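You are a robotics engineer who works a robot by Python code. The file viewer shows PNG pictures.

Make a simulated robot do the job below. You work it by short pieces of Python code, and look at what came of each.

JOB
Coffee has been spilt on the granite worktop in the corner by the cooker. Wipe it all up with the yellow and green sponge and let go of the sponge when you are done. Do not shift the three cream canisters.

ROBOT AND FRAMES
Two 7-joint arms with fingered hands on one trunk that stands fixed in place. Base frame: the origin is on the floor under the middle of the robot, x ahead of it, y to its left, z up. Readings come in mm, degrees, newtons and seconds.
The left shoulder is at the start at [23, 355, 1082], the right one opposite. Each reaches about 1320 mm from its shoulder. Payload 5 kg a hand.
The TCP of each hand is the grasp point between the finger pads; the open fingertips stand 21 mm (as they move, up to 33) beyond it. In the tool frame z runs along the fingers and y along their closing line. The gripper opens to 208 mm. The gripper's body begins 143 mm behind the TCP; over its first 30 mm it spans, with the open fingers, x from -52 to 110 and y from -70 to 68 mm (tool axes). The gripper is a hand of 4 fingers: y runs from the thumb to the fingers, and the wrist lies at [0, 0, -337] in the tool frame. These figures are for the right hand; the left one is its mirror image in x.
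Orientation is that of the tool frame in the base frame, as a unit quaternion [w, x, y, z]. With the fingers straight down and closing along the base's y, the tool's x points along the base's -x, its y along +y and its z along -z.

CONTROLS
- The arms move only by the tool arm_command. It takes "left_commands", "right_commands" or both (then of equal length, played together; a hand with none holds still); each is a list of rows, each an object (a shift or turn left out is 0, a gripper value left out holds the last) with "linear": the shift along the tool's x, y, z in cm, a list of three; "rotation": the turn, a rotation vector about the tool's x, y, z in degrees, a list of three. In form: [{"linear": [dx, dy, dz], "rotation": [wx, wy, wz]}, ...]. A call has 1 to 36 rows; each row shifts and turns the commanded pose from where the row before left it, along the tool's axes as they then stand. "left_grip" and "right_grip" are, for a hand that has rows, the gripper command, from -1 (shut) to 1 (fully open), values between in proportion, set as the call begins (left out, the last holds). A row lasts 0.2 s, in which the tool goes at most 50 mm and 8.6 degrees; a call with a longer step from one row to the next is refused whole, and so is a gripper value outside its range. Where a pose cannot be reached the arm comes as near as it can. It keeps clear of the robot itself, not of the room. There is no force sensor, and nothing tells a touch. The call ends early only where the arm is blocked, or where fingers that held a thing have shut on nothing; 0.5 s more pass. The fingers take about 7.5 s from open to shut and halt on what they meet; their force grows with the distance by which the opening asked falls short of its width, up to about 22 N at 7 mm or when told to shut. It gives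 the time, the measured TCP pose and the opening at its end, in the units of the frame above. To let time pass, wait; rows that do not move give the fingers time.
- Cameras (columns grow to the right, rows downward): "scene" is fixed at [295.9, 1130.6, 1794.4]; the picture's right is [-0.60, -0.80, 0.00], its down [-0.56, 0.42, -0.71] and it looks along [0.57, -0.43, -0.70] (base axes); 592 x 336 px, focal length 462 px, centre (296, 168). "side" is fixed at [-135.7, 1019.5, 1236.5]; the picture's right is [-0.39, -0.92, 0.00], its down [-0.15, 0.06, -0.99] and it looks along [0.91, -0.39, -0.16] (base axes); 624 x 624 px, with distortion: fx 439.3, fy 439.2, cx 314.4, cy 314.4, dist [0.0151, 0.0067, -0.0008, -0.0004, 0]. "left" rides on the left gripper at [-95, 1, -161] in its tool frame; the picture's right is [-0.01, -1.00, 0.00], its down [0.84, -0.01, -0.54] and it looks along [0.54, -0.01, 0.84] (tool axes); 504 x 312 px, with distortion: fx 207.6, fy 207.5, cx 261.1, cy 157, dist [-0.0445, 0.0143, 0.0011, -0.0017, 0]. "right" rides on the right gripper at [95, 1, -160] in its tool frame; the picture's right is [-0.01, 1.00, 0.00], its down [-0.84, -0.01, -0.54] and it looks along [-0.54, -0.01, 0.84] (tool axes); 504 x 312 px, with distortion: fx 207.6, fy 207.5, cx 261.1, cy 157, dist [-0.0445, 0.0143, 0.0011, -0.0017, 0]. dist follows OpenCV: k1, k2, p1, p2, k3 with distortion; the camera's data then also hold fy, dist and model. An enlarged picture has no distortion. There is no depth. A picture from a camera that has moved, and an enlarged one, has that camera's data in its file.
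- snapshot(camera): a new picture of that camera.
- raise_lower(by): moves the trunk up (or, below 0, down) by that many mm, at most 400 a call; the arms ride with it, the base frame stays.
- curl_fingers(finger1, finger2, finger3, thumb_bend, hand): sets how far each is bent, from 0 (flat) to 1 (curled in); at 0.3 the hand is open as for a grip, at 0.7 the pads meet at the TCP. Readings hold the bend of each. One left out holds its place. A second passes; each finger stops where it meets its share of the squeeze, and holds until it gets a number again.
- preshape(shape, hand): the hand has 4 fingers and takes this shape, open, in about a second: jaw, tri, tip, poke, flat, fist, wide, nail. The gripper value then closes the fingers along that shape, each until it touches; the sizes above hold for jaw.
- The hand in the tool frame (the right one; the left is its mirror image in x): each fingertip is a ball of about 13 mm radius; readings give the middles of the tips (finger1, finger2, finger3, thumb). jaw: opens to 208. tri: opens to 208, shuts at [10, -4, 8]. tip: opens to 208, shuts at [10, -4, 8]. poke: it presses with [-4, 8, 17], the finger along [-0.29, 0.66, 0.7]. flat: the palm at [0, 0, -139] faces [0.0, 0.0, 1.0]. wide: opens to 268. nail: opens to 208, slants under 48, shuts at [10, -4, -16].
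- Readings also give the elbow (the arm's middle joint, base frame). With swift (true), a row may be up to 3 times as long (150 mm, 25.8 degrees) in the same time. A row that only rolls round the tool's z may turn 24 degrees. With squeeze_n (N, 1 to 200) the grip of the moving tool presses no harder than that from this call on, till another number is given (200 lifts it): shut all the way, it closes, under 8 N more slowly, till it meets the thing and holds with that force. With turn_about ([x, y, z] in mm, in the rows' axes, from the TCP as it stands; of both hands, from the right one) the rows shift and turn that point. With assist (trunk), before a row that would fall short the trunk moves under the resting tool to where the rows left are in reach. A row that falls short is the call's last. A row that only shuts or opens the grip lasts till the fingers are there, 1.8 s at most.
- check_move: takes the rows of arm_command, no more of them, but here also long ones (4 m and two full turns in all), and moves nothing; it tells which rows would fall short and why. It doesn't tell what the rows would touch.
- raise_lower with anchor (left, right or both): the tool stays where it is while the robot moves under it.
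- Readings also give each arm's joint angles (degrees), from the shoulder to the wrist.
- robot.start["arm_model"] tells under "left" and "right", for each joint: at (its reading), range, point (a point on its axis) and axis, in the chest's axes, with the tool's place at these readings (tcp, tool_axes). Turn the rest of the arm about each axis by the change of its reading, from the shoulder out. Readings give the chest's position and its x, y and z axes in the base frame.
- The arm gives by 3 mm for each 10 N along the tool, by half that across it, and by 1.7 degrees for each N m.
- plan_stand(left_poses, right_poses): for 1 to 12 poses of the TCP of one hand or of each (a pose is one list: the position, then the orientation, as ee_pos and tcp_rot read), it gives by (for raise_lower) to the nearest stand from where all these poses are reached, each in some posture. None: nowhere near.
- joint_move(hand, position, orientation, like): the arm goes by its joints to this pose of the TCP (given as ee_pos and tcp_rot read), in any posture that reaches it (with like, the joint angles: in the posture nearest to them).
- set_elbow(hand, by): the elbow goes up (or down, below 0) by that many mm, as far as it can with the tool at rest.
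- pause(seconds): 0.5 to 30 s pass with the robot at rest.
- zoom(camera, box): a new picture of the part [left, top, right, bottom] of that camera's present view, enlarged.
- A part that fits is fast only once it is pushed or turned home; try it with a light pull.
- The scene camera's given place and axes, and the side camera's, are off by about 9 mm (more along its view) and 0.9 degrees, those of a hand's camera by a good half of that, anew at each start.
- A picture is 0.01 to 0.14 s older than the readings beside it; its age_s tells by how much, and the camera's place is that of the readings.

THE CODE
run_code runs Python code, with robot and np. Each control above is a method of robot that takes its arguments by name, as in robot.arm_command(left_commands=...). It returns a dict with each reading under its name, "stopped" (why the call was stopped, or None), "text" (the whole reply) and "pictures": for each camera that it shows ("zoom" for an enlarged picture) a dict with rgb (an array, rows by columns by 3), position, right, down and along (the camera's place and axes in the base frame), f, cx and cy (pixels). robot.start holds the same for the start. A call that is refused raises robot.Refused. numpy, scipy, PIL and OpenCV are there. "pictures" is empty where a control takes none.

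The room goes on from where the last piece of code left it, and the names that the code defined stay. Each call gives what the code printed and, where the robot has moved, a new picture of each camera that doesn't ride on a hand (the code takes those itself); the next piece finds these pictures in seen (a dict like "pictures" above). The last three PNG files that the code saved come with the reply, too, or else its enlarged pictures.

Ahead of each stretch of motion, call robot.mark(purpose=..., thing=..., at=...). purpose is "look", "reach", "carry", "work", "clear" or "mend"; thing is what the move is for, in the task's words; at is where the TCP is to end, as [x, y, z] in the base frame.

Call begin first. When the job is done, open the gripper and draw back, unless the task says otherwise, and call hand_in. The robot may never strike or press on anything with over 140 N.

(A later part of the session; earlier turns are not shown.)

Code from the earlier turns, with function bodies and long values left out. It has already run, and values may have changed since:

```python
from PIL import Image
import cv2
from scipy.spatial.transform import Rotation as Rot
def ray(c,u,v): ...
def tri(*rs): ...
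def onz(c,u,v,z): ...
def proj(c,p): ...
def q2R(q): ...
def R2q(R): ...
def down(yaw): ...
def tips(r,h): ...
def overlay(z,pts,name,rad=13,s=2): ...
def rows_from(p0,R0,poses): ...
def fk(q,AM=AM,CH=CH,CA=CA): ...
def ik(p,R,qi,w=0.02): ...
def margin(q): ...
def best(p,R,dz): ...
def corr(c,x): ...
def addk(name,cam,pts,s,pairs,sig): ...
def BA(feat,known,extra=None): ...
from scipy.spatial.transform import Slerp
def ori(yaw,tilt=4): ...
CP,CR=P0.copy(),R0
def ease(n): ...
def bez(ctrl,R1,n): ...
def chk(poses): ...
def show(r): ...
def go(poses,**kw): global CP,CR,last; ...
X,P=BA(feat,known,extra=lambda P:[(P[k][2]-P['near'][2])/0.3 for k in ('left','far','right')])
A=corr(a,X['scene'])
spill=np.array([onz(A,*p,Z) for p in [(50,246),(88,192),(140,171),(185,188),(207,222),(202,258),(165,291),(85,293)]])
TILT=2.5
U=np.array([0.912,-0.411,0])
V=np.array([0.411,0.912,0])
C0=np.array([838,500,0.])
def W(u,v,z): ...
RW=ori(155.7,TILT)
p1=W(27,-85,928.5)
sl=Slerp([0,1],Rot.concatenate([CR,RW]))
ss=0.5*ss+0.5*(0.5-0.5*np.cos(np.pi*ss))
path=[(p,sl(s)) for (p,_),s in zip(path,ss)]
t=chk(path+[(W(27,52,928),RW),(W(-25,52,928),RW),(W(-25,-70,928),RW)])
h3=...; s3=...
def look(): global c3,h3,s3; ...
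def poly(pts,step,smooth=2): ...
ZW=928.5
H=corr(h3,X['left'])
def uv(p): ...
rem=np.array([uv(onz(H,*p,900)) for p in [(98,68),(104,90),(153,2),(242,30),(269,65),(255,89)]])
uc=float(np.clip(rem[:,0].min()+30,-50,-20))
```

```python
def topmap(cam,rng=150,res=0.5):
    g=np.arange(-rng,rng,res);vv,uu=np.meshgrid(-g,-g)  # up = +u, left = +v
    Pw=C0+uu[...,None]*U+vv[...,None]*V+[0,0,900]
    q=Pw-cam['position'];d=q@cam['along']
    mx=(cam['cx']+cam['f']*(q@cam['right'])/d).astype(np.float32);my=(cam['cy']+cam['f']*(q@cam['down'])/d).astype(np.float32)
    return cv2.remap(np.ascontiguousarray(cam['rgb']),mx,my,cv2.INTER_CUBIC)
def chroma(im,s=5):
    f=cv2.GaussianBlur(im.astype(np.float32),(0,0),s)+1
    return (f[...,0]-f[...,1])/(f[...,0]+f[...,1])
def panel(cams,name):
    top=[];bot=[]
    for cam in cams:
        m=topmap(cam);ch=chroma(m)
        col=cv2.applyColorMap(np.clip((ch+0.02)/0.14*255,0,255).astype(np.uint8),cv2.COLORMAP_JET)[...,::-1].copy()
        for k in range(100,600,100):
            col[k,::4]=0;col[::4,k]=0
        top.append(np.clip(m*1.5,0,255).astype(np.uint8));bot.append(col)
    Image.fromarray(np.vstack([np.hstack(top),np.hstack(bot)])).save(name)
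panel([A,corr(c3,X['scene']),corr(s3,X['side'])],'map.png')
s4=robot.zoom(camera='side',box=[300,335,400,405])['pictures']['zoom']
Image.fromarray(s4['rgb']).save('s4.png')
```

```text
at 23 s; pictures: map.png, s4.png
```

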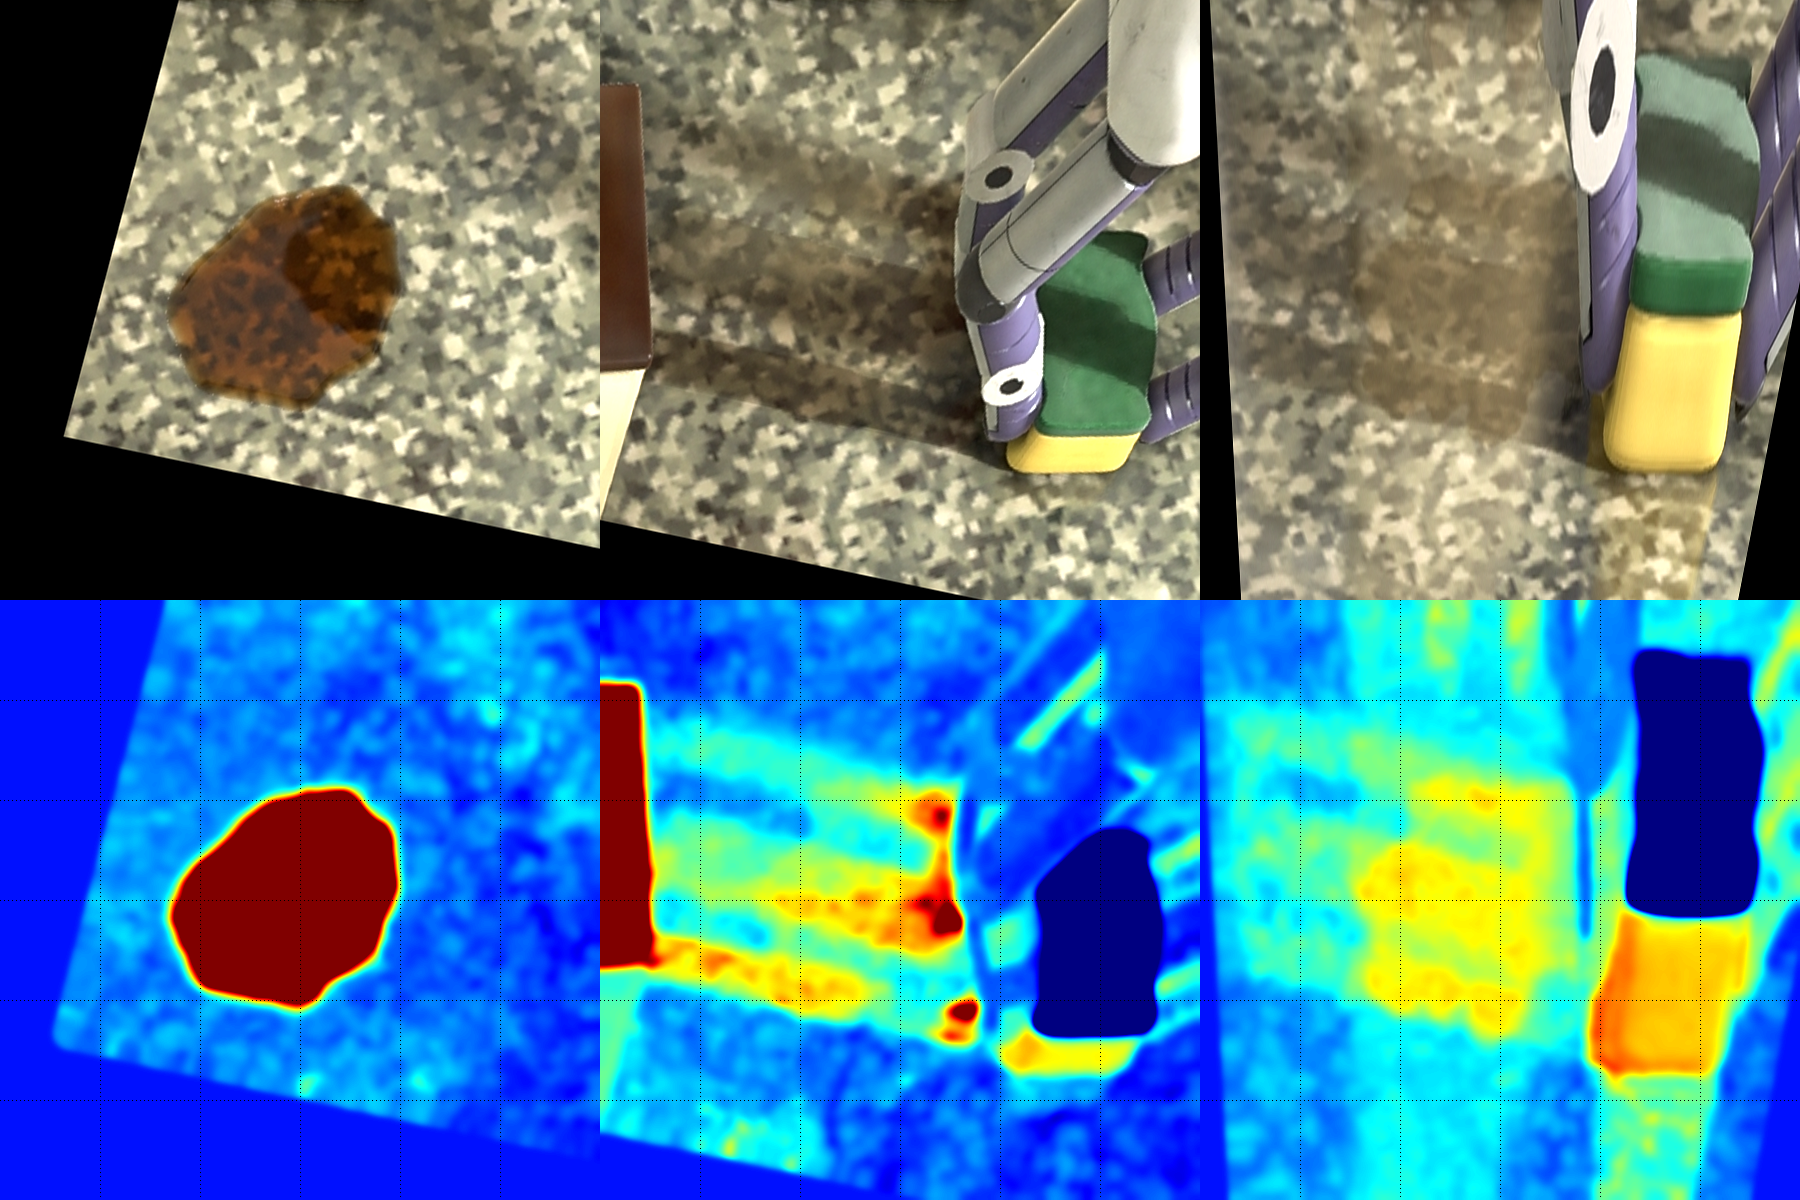

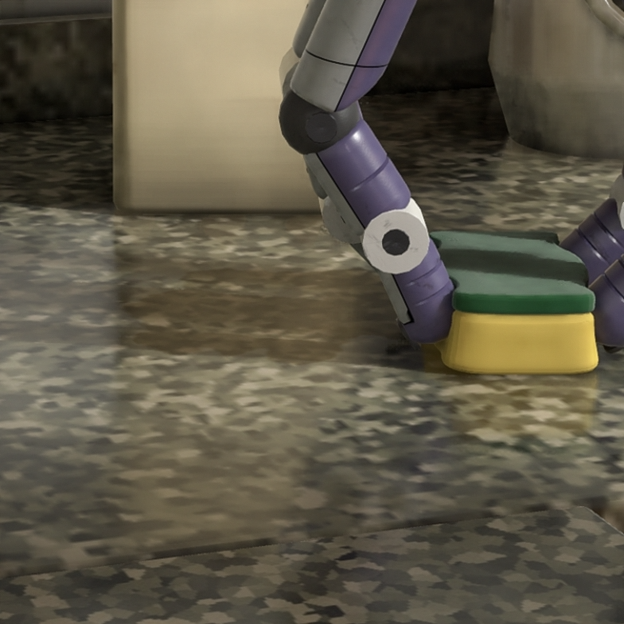

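```python
def slope(im,s1=1.5,s2=8,s3=14):
    f=(im.astype(np.float32)/255)**2.2
    hp=cv2.GaussianBlur(f,(0,0),s1)-cv2.GaussianBlur(f,(0,0),s2)
    G=lambda x:cv2.GaussianBlur(x,(0,0),s3)
    return G(hp[...,2]*hp[...,0])/(G(hp[...,0]**2)+1e-9)
def panel2(cams,name):
    top=[];bot=[]
    for cam in cams:
        m=topmap(cam);ch=slope(m)
        col=cv2.applyColorMap(np.clip((0.9-ch)/0.6*255,0,255).astype(np.uint8),cv2.COLORMAP_JET)[...,::-1].copy()
        for k in range(100,600,100):
            col[k,::4]=0;col[::4,k]=0
        top.append(np.clip(m*1.5,0,255).astype(np.uint8));bot.append(col)
    Image.fromarray(np.vstack([np.hstack(top),np.hstack(bot)])).save(name)
c4=robot.zoom(camera='scene',box=[305,158,425,226])['pictures']['zoom']
h4=robot.zoom(camera='left',box=[290,120,504,252])['pictures']['zoom']
panel2([A,corr(c4,X['scene']),corr(s4,X['side'])],'map.png')
Image.fromarray(c4['rgb']).resize((1184,672),Image.LANCZOS).save('c4.png')
```

```text
at 23 s; pictures: map.png, c4.png
```

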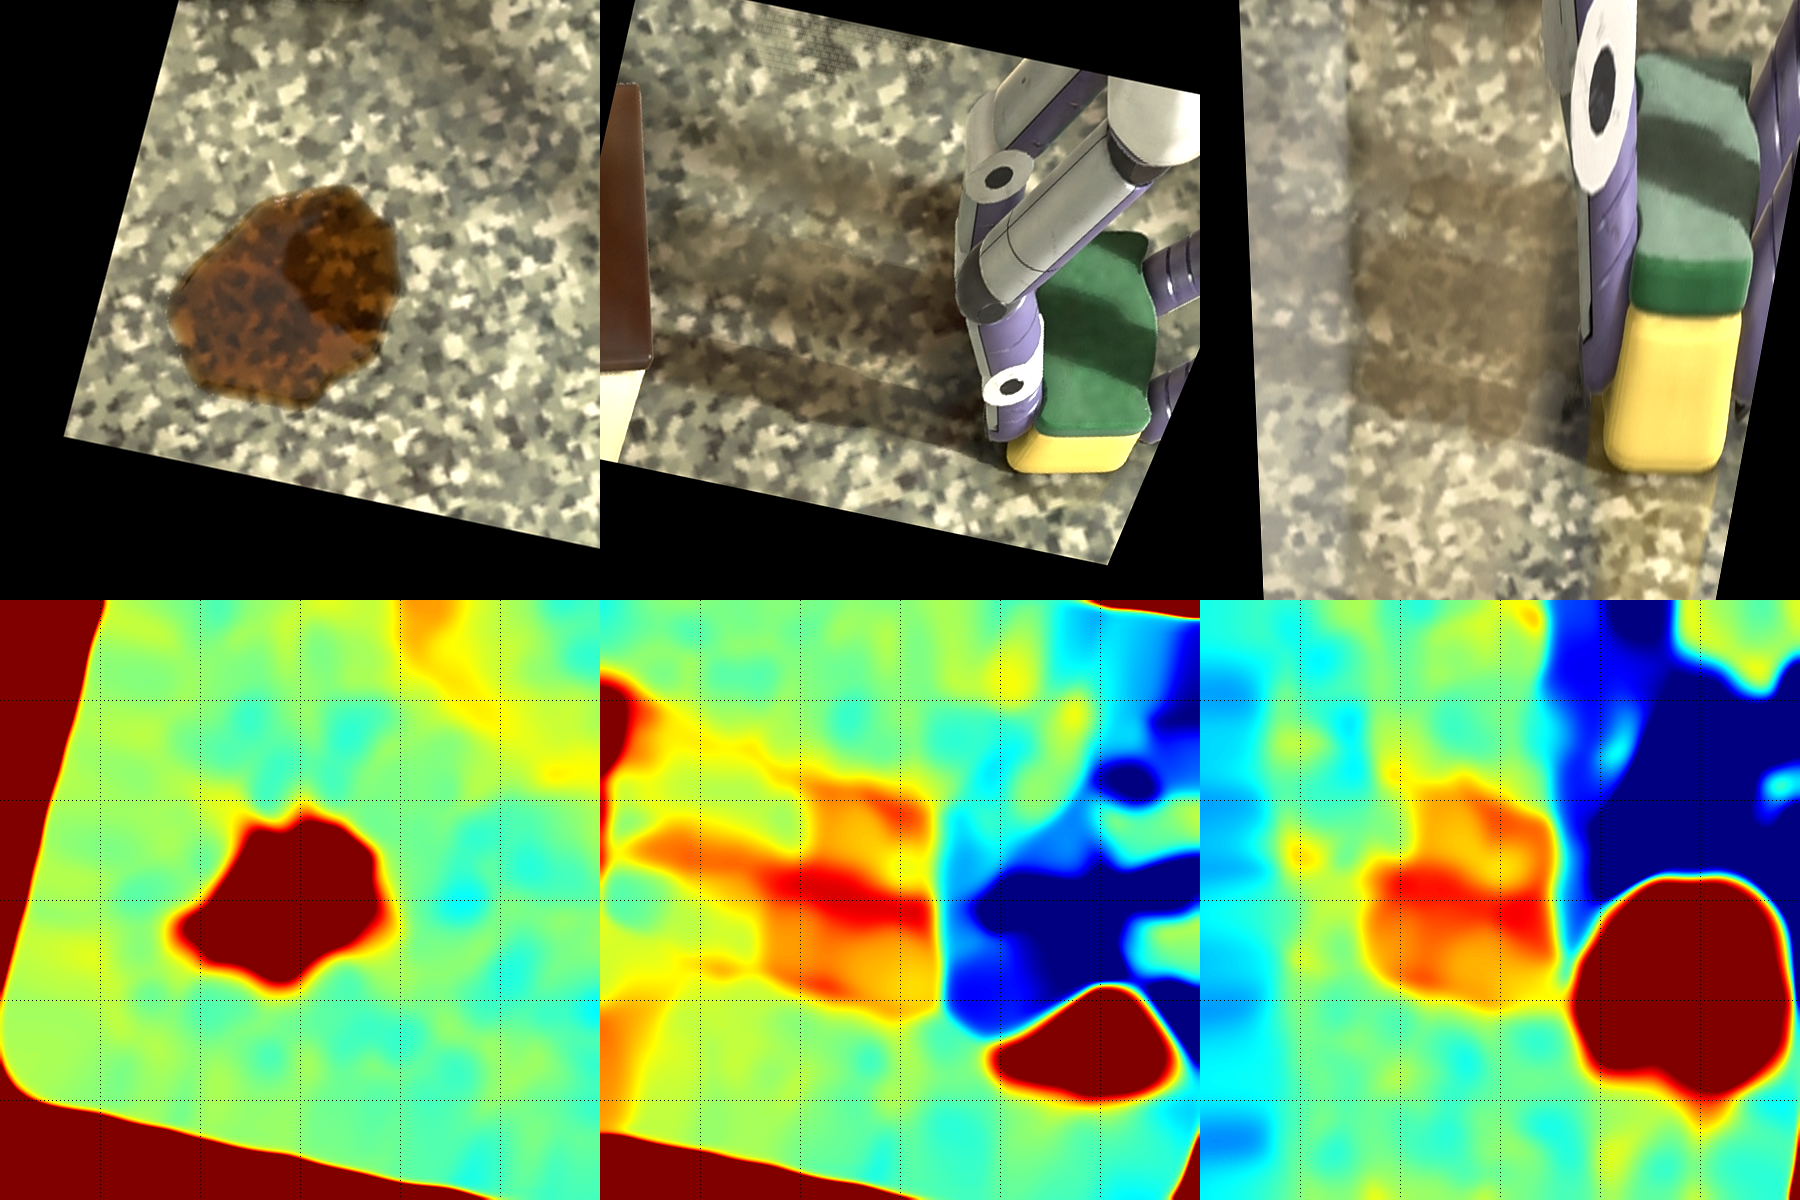

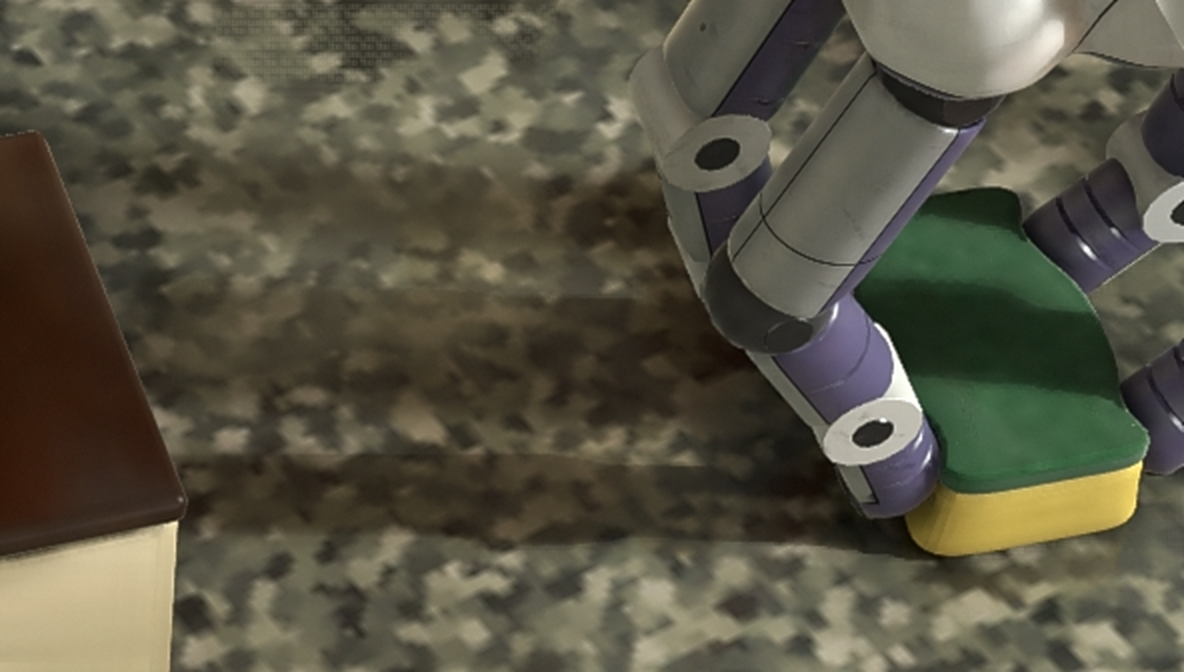

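```python
ZW=927.2
robot.mark(purpose='work',thing='film of spilt coffee',at=W(-32,-95,ZW).tolist())
r=go(poly([W(27,-62,ZW),W(27,66,ZW),W(-32,66,ZW),W(-32,-95,ZW)],12.5))
def look2():
    global c4,s4
    c4=robot.zoom(camera='scene',box=[305,158,425,226])['pictures']['zoom']
    s4=robot.zoom(camera='side',box=[300,335,400,405])['pictures']['zoom']
    panel2([A,corr(c4,X['scene']),corr(s4,X['side'])],'map.png')
    Image.fromarray(c4['rgb']).resize((1184,672),Image.LANCZOS).save('c4.png')
    Image.fromarray(s4['rgb']).save('s4.png')
prev=(c4,s4)
look2()
```

```text
stopped None t 30.2
pos [768.8, 427.7, 928.7] cmd [769.8 426.5 927.2] rot err [0.28, -0.14, -0.29]
left_opening 42.0
left_fingertips [[-29.5, 36.4, 8.9], [28.9, 34.4, 8.4], [29.0, -35.8, 8.9], [-30.6, -34.4, 9.4]]
left_joint angles [-53.9, 136.9, 57.2, 87.8, -65.5, 82.4, 101.6]
chest position [2.5, -1.2, 1082.3]
at 30 s; pictures: scene, side, map.png, c4.png, s4.png
```

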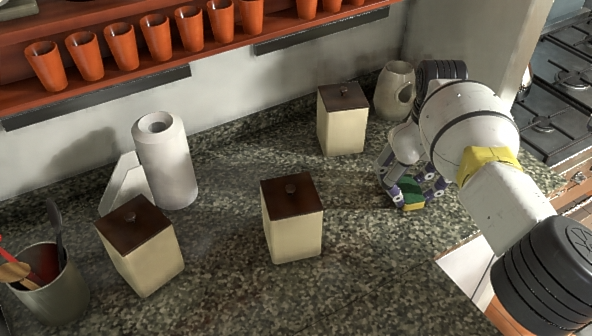

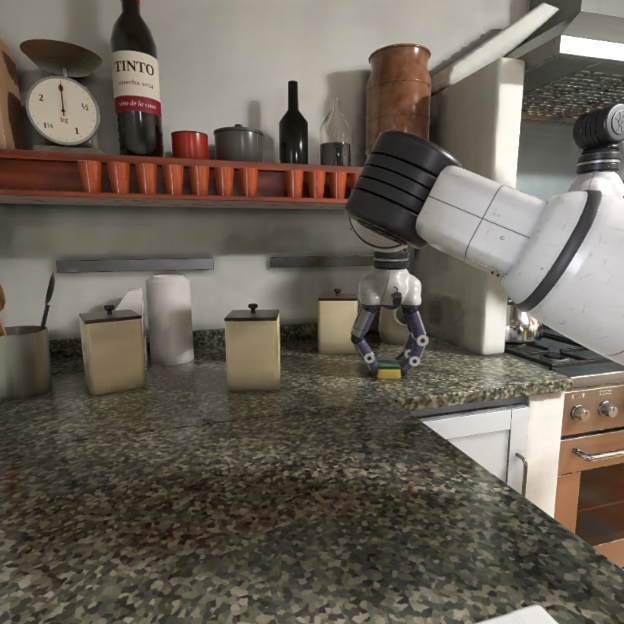

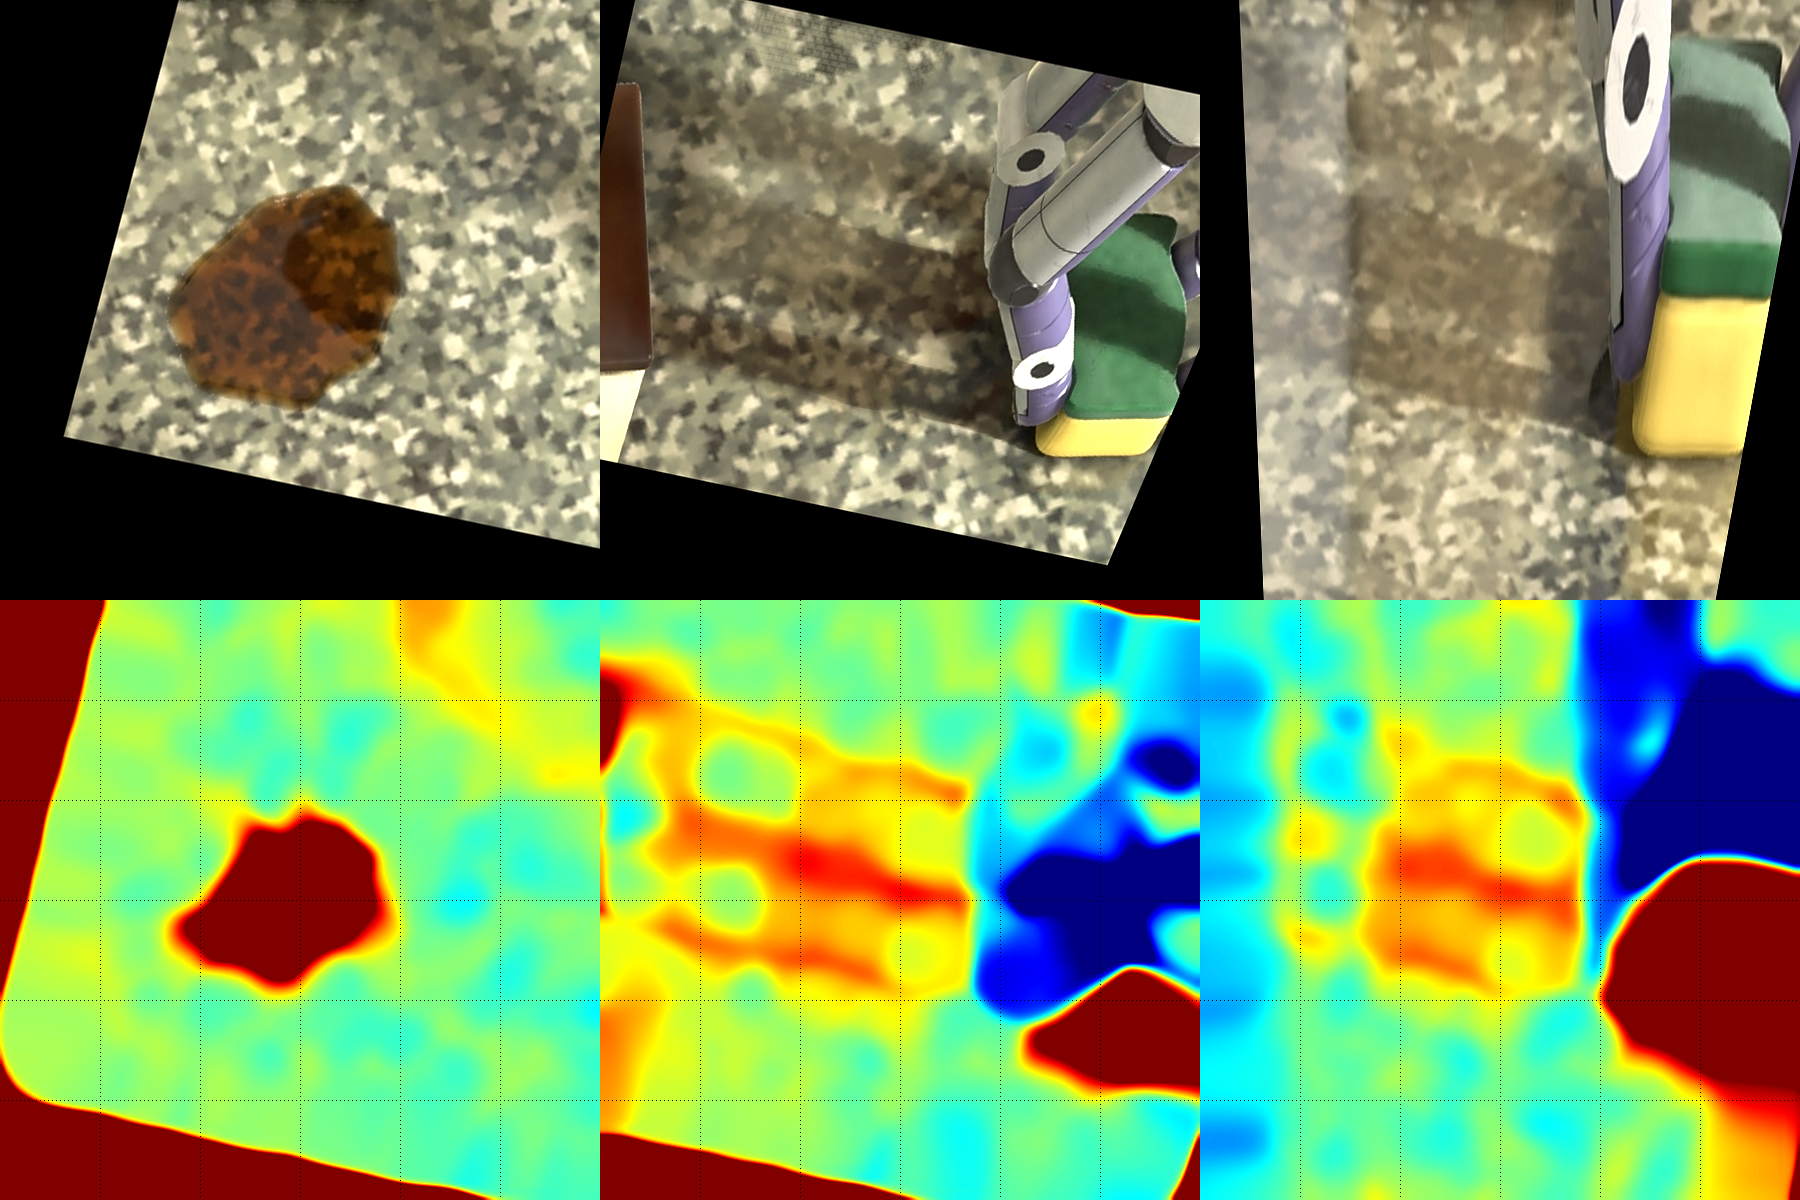

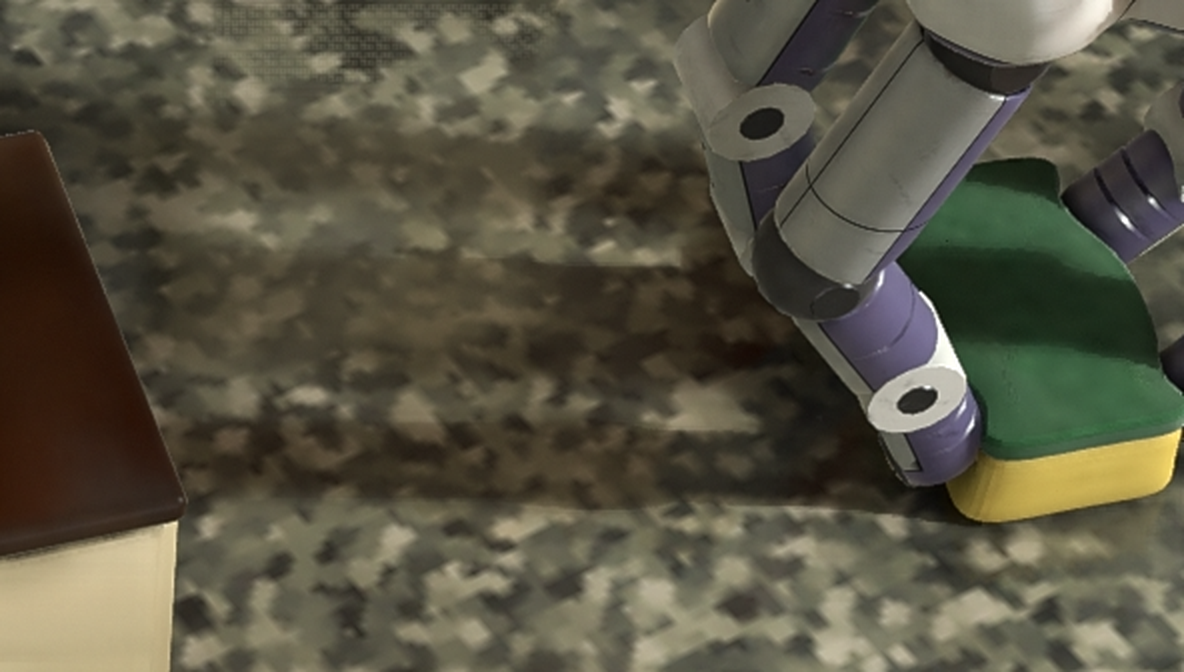

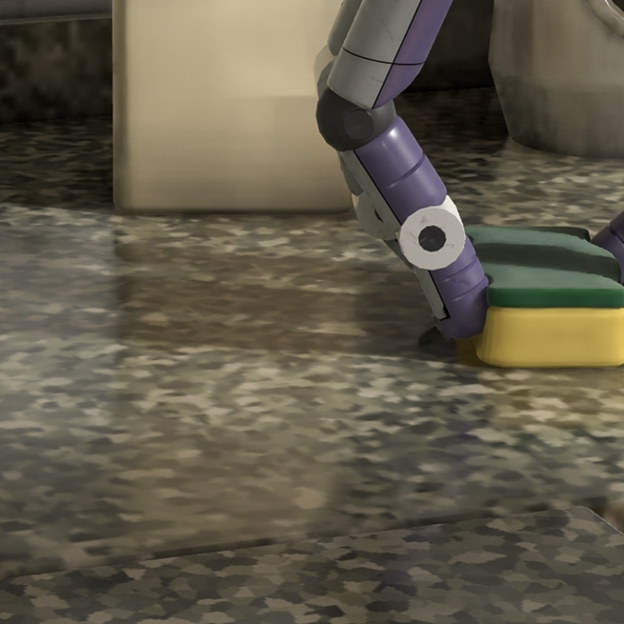

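```python
def loops(a0,a1,ru=29,rv=52,cu=0,cv=7):
    return [W(cu+ru*np.sign(np.cos(t))*abs(np.cos(t))**0.8,cv+rv*np.sign(np.sin(t))*abs(np.sin(t))**0.8,ZW) for t in np.radians(np.arange(a0,a1+1,10))]
ZW=927.2
path=poly(loops(-70,60+720),20,smooth=0)
print(len(path))
t=chk(path)
if 'every row' in t:
    robot.mark(purpose='work',thing='film of spilt coffee',at=path[-1][0].tolist())
    r=go(path)
    prev2=(c4,s4)
    c4=robot.zoom(camera='scene',box=[305,158,425,226])['pictures']['zoom']
    s4=robot.zoom(camera='side',box=[300,335,400,405])['pictures']['zoom']
    h4=robot.zoom(camera='left',box=[110,0,360,155])['pictures']['zoom']
    panel2([corr(h4,X['left']),corr(c4,X['scene']),corr(s4,X['side'])],'map.png')
    Image.fromarray(h4['rgb']).resize((1008,624),Image.LANCZOS).save('h4.png')
    Image.fromarray(s4['rgb']).save('s4.png')
```

```text
37
Traceback (most recent call last):
  File "code22", line 7, in <module>
    t=chk(path)
  File "code11", line 15, in chk
    t=robot.check_move(left_commands=rows_from(CP,CR,poses))['text'];print(t);return t
      ~~~~~~~~~~~~~~~~^^^^^^^^^^^^^^^^^^^^^^^^^^^^^^^^^^^^^^
Refused: the rows must be a list of 1 to 36 entries
at 30 s; pictures: none, as the robot has not moved
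```

```python
path=poly(loops(-70,60+720),20.7,smooth=0)
print(len(path))
t=chk(path)
def look3():
    global c4,s4,h4
    c4=robot.zoom(camera='scene',box=[305,158,425,226])['pictures']['zoom']
    s4=robot.zoom(camera='side',box=[300,335,400,405])['pictures']['zoom']
    h4=robot.zoom(camera='left',box=[110,0,360,155])['pictures']['zoom']
    panel2([corr(h4,X['left']),corr(c4,X['scene']),corr(s4,X['side'])],'map.png')
    Image.fromarray(h4['rgb']).resize((1008,624),Image.LANCZOS).save('h4.png')
    Image.fromarray(s4['rgb']).save('s4.png')
if 'every row' in t:
    robot.mark(purpose='work',thing='film of spilt coffee',at=path[-1][0].tolist())
    r=go(path)
    prev2=(c4,s4)
    look3()
```

```text
36
every row is in reach
left fingertips at the last pose, as now bent (base frame): [[834.0, 521.0, 918.0], [887.0, 499.0, 920.0], [916.0, 563.0, 920.0], [862.0, 585.0, 918.0]]
stopped None t 37.8
pos [874.0, 540.7, 930.3] cmd [875.1 541.8 927.2] rot err [-0.3, -0.13, -0.3]
left_opening 42.2
left_fingertips [[-29.1, 37.5, 9.5], [29.6, 36.0, 9.2], [29.0, -35.8, 8.9], [-30.6, -34.4, 9.4]]
left_joint angles [-61.2, 141.3, 57.4, 61.7, -63.7, 86.0, 81.7]
chest position [2.9, -1.2, 1082.7]
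at 38 s; pictures: scene, side, map.png, h4.png, s4.png
```

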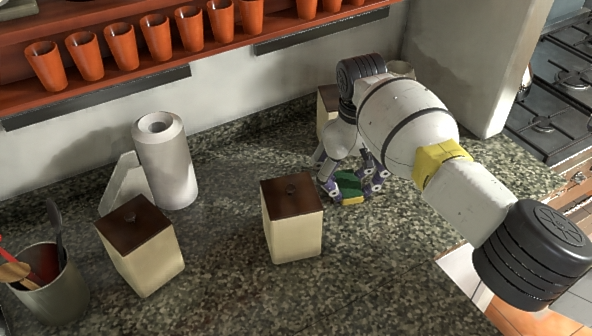

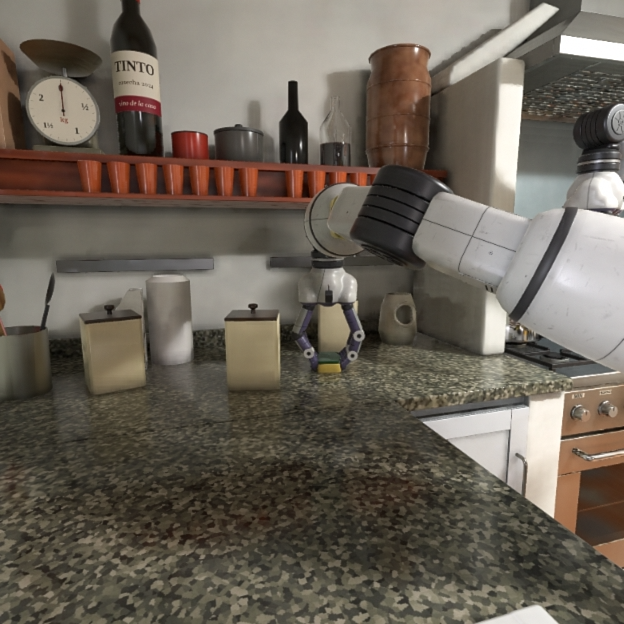

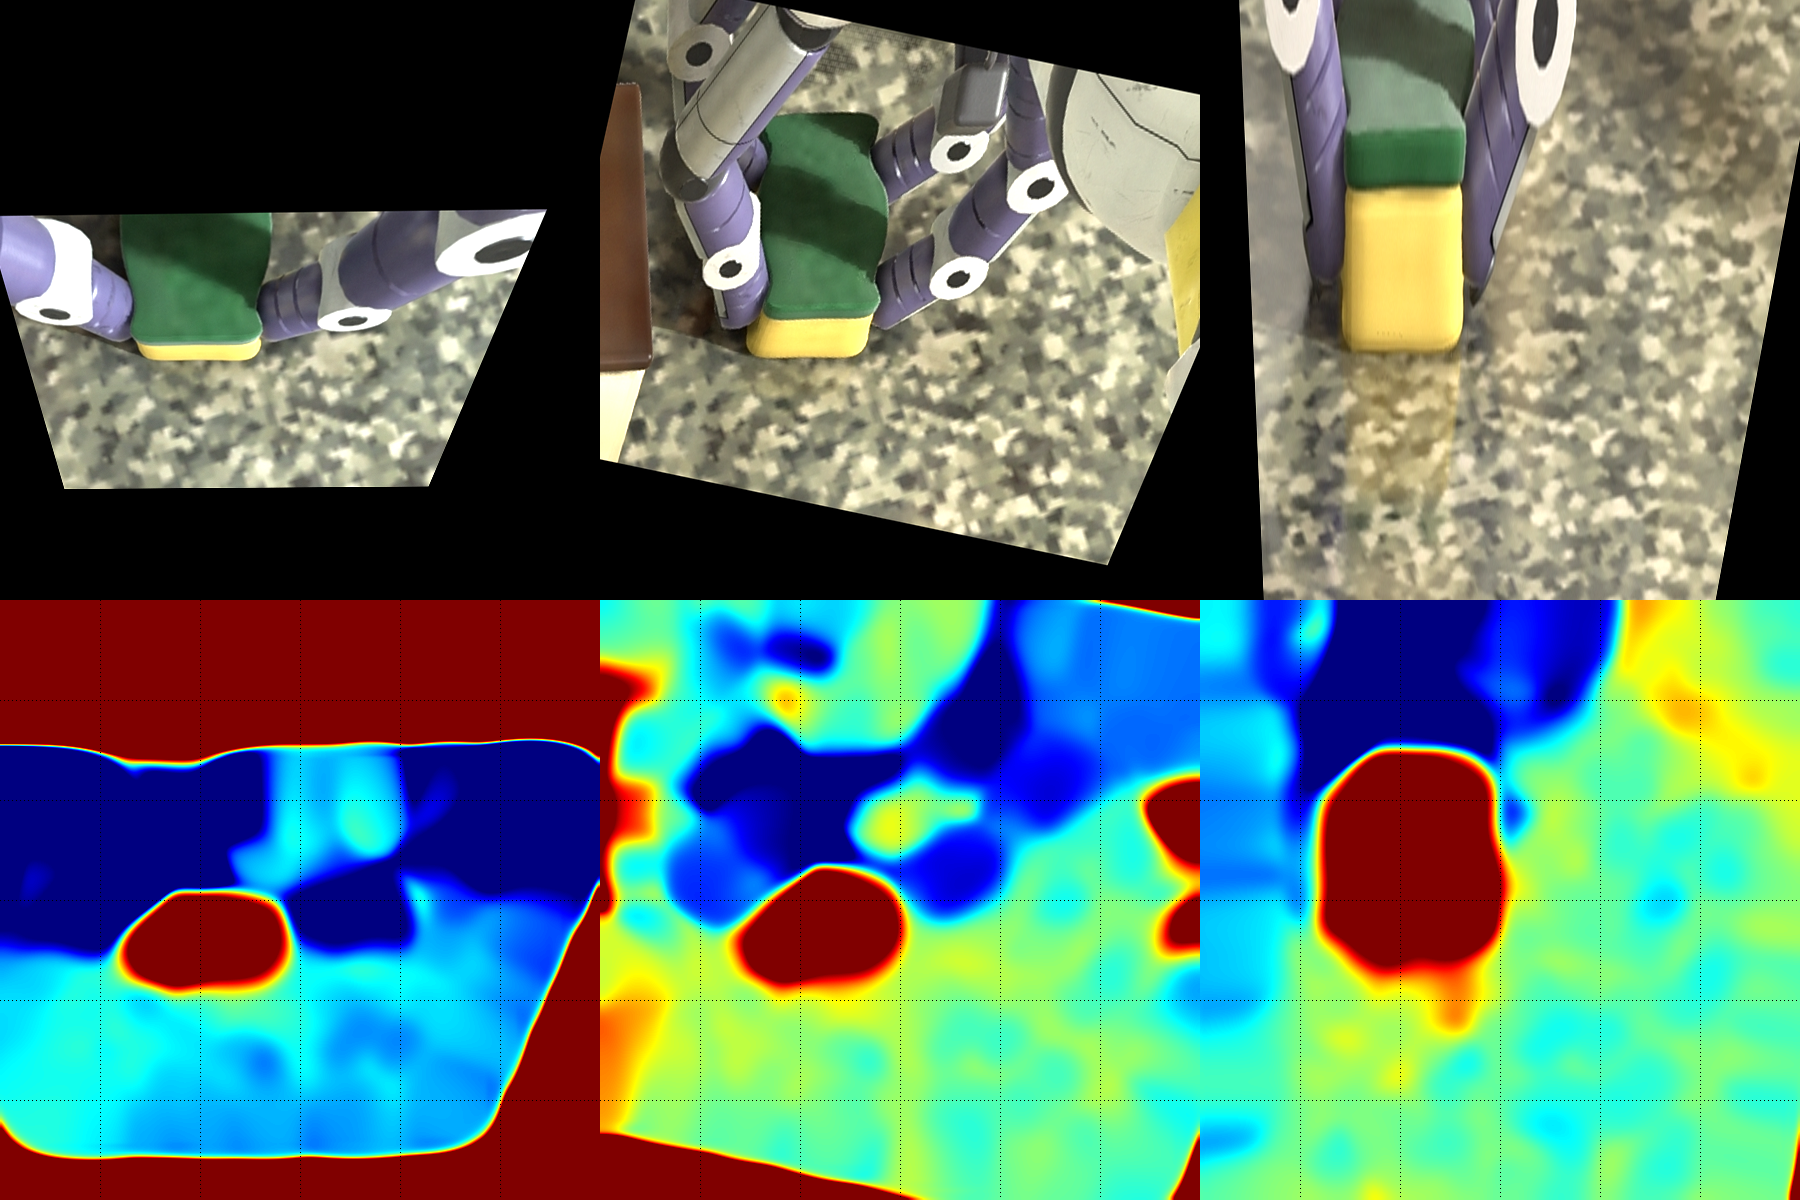

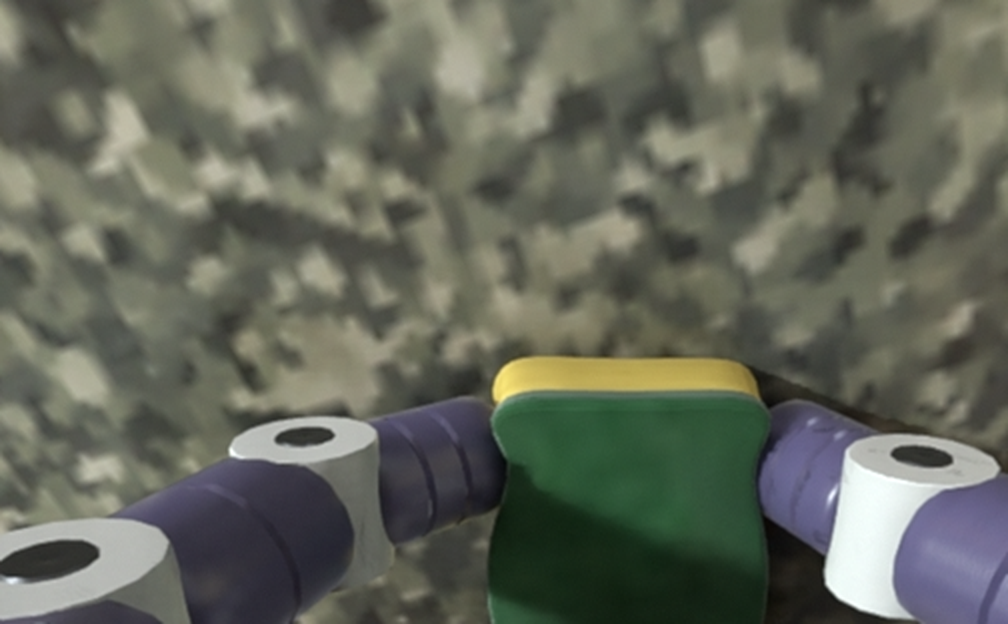

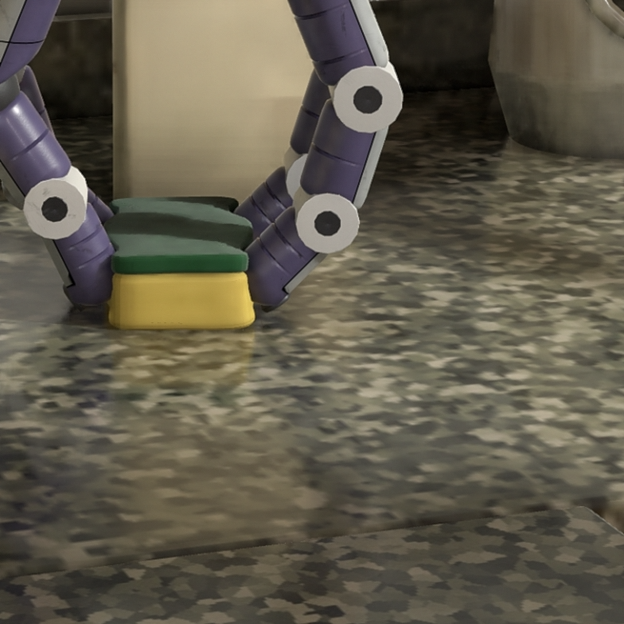

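```python
def at(m,u,v): return m[int((150-u)*2),int((150-v)*2)]
spots=[(-28,-15),(-35,-5),(30,-20),(40,-28),(10,-30),(-10,-30)]
ref=[(-75,-15),(-75,20),(85,-20),(0,-70),(30,-75),(-40,-60)]
for nm,(cc,ss_) in (('pass1',prev),('pass2',prev2),('now',(c4,s4))):
    for cam,n in ((cc,'scene'),(ss_,'side')):
        m=slope(topmap(corr(cam,X[n])),s3=9)
        print(nm,n,[round(float(at(m,*p)),3) for p in spots],'| ref',[round(float(at(m,*p)),3) for p in ref])
def tint(cam):
    m=cv2.GaussianBlur(topmap(cam).astype(np.float32),(0,0),2)
    L=m.mean(2);ch=(m[...,0]-m[...,1])/(m[...,0]+m[...,1]+1)
    sel=np.zeros(L.shape,bool);sel[440:480,330:430]=1;sel[330:440,420:460]=1
    k=np.polyfit(L[sel],ch[sel],1);d=cv2.GaussianBlur((ch-np.polyval(k,L)).astype(np.float32),(0,0),3)
    col=cv2.applyColorMap(np.clip((d+0.02)/0.06*255,0,255).astype(np.uint8),cv2.COLORMAP_JET)[...,::-1].copy()
    cv2.polylines(col,[np.array([[(150-uv(p)[1])*2,(150-uv(p)[0])*2] for p in spill],np.int32)],True,(0,0,0),1)
    return col
Image.fromarray(np.hstack([tint(corr(h4,X['left'])),tint(corr(c4,X['scene'])),tint(corr(s4,X['side']))])).save('tint.png')
```

```text
pass1 scene [0.438, 0.495, 0.542, 0.707, 0.731, 0.77] | ref [0.626, 0.626, 0.642, 1.17, 0.771, 0.819]
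pass1 side [0.421, 0.486, 0.423, 0.508, 0.585, 0.507] | ref [0.655, 0.668, 0.661, 0.211, 1.095, 0.168]
pass2 scene [0.532, 0.539, 0.544, 0.481, 0.427, 0.432] | ref [0.61, 0.626, 0.634, 1.159, 0.755, 0.833]
pass2 side [0.518, 0.55, 0.559, 0.486, 0.405, 0.402] | ref [0.659, 0.667, 0.617, 0.582, 1.482, 0.228]
now scene [0.562, 0.571, 0.737, 0.643, 0.857, 0.616] | ref [0.617, 0.636, 0.899, 0.629, 0.614, 0.564]
now side [0.597, 0.597, 0.577, 0.547, 0.598, 0.599] | ref [0.671, 0.646, 0.791, 0.659, 0.614, 0.585]
at 38 s; pictures: tint.png
```

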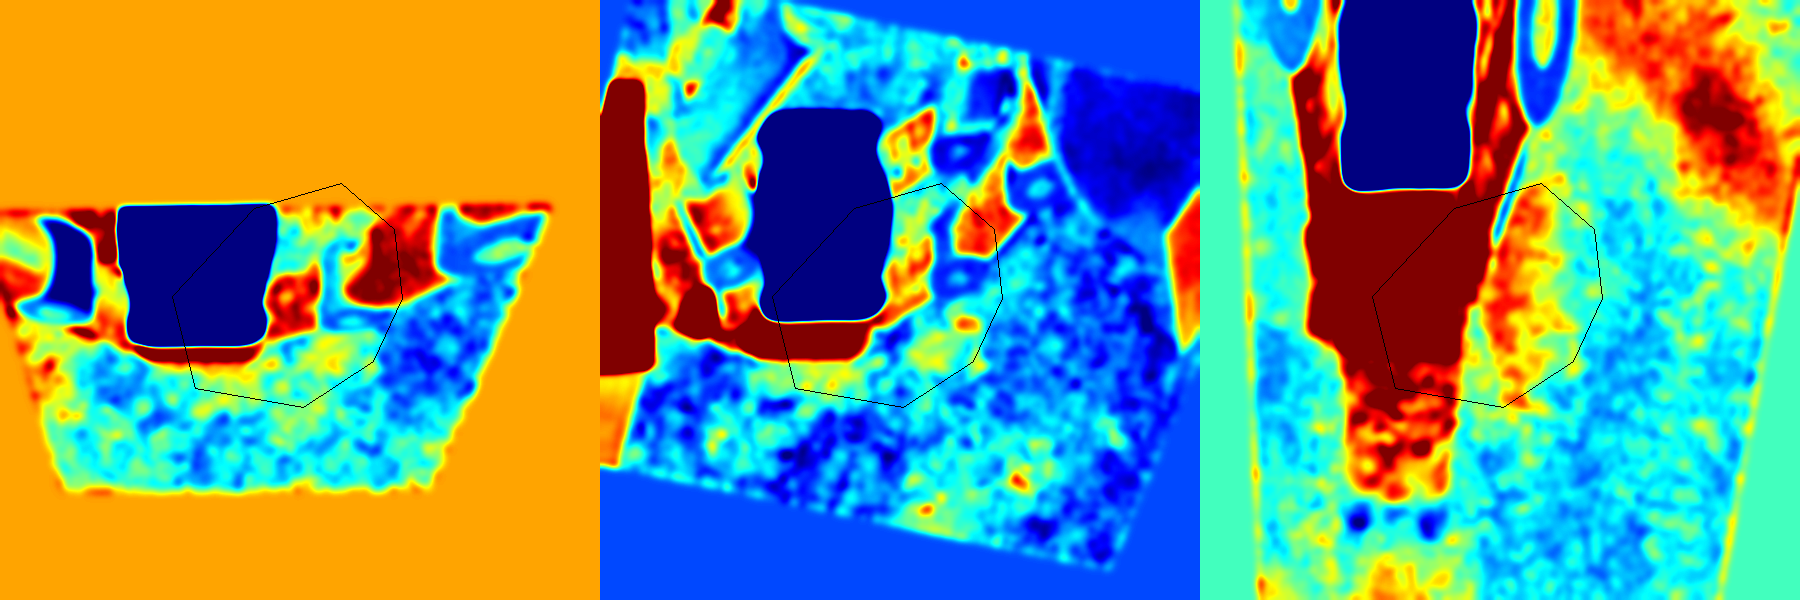

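```python
ZW=926.7
path=poly(loops(70,60+1080,ru=28,rv=50),23.5,smooth=0)
print(len(path))
if len(path)<=36:
    robot.mark(purpose='work',thing='film of spilt coffee',at=path[-1][0].tolist())
    r=go(path)
    prev3=(c4,s4,h4)
    look3()
    for cam,n in ((c4,'scene'),(s4,'side')):
        m=slope(topmap(corr(cam,X[n])),s3=9)
        print(n,[round(float(at(m,*p)),3) for p in spots],'| ref',[round(float(at(m,*p)),3) for p in ref])
    Image.fromarray(np.hstack([tint(corr(h4,X['left'])),tint(corr(c4,X['scene'])),tint(corr(s4,X['side']))])).save('tint.png')
```

```text
35
stopped None t 45.2
pos [874.0, 540.3, 928.3] cmd [873.9 540.4 926.7] rot err [0.04, -0.21, -0.54]
left_opening 42.1
left_fingertips [[-29.1, 37.5, 9.5], [29.6, 36.0, 9.2], [29.0, -35.8, 8.9], [-30.6, -34.4, 9.4]]
left_joint angles [-61.6, 140.9, 58.5, 62.4, -64.8, 86.3, 82.3]
chest position [2.9, -1.3, 1083.2]
scene [0.586, 0.595, 0.677, 0.68, 0.845, 0.674] | ref [0.621, 0.636, 0.891, 0.632, 0.652, 0.568]
side [0.619, 0.638, 0.597, 0.565, 0.616, 0.62] | ref [0.665, 0.659, 0.816, 0.662, 0.611, 0.589]
at 45 s; pictures: scene, side, h4.png, s4.png, tint.png
```

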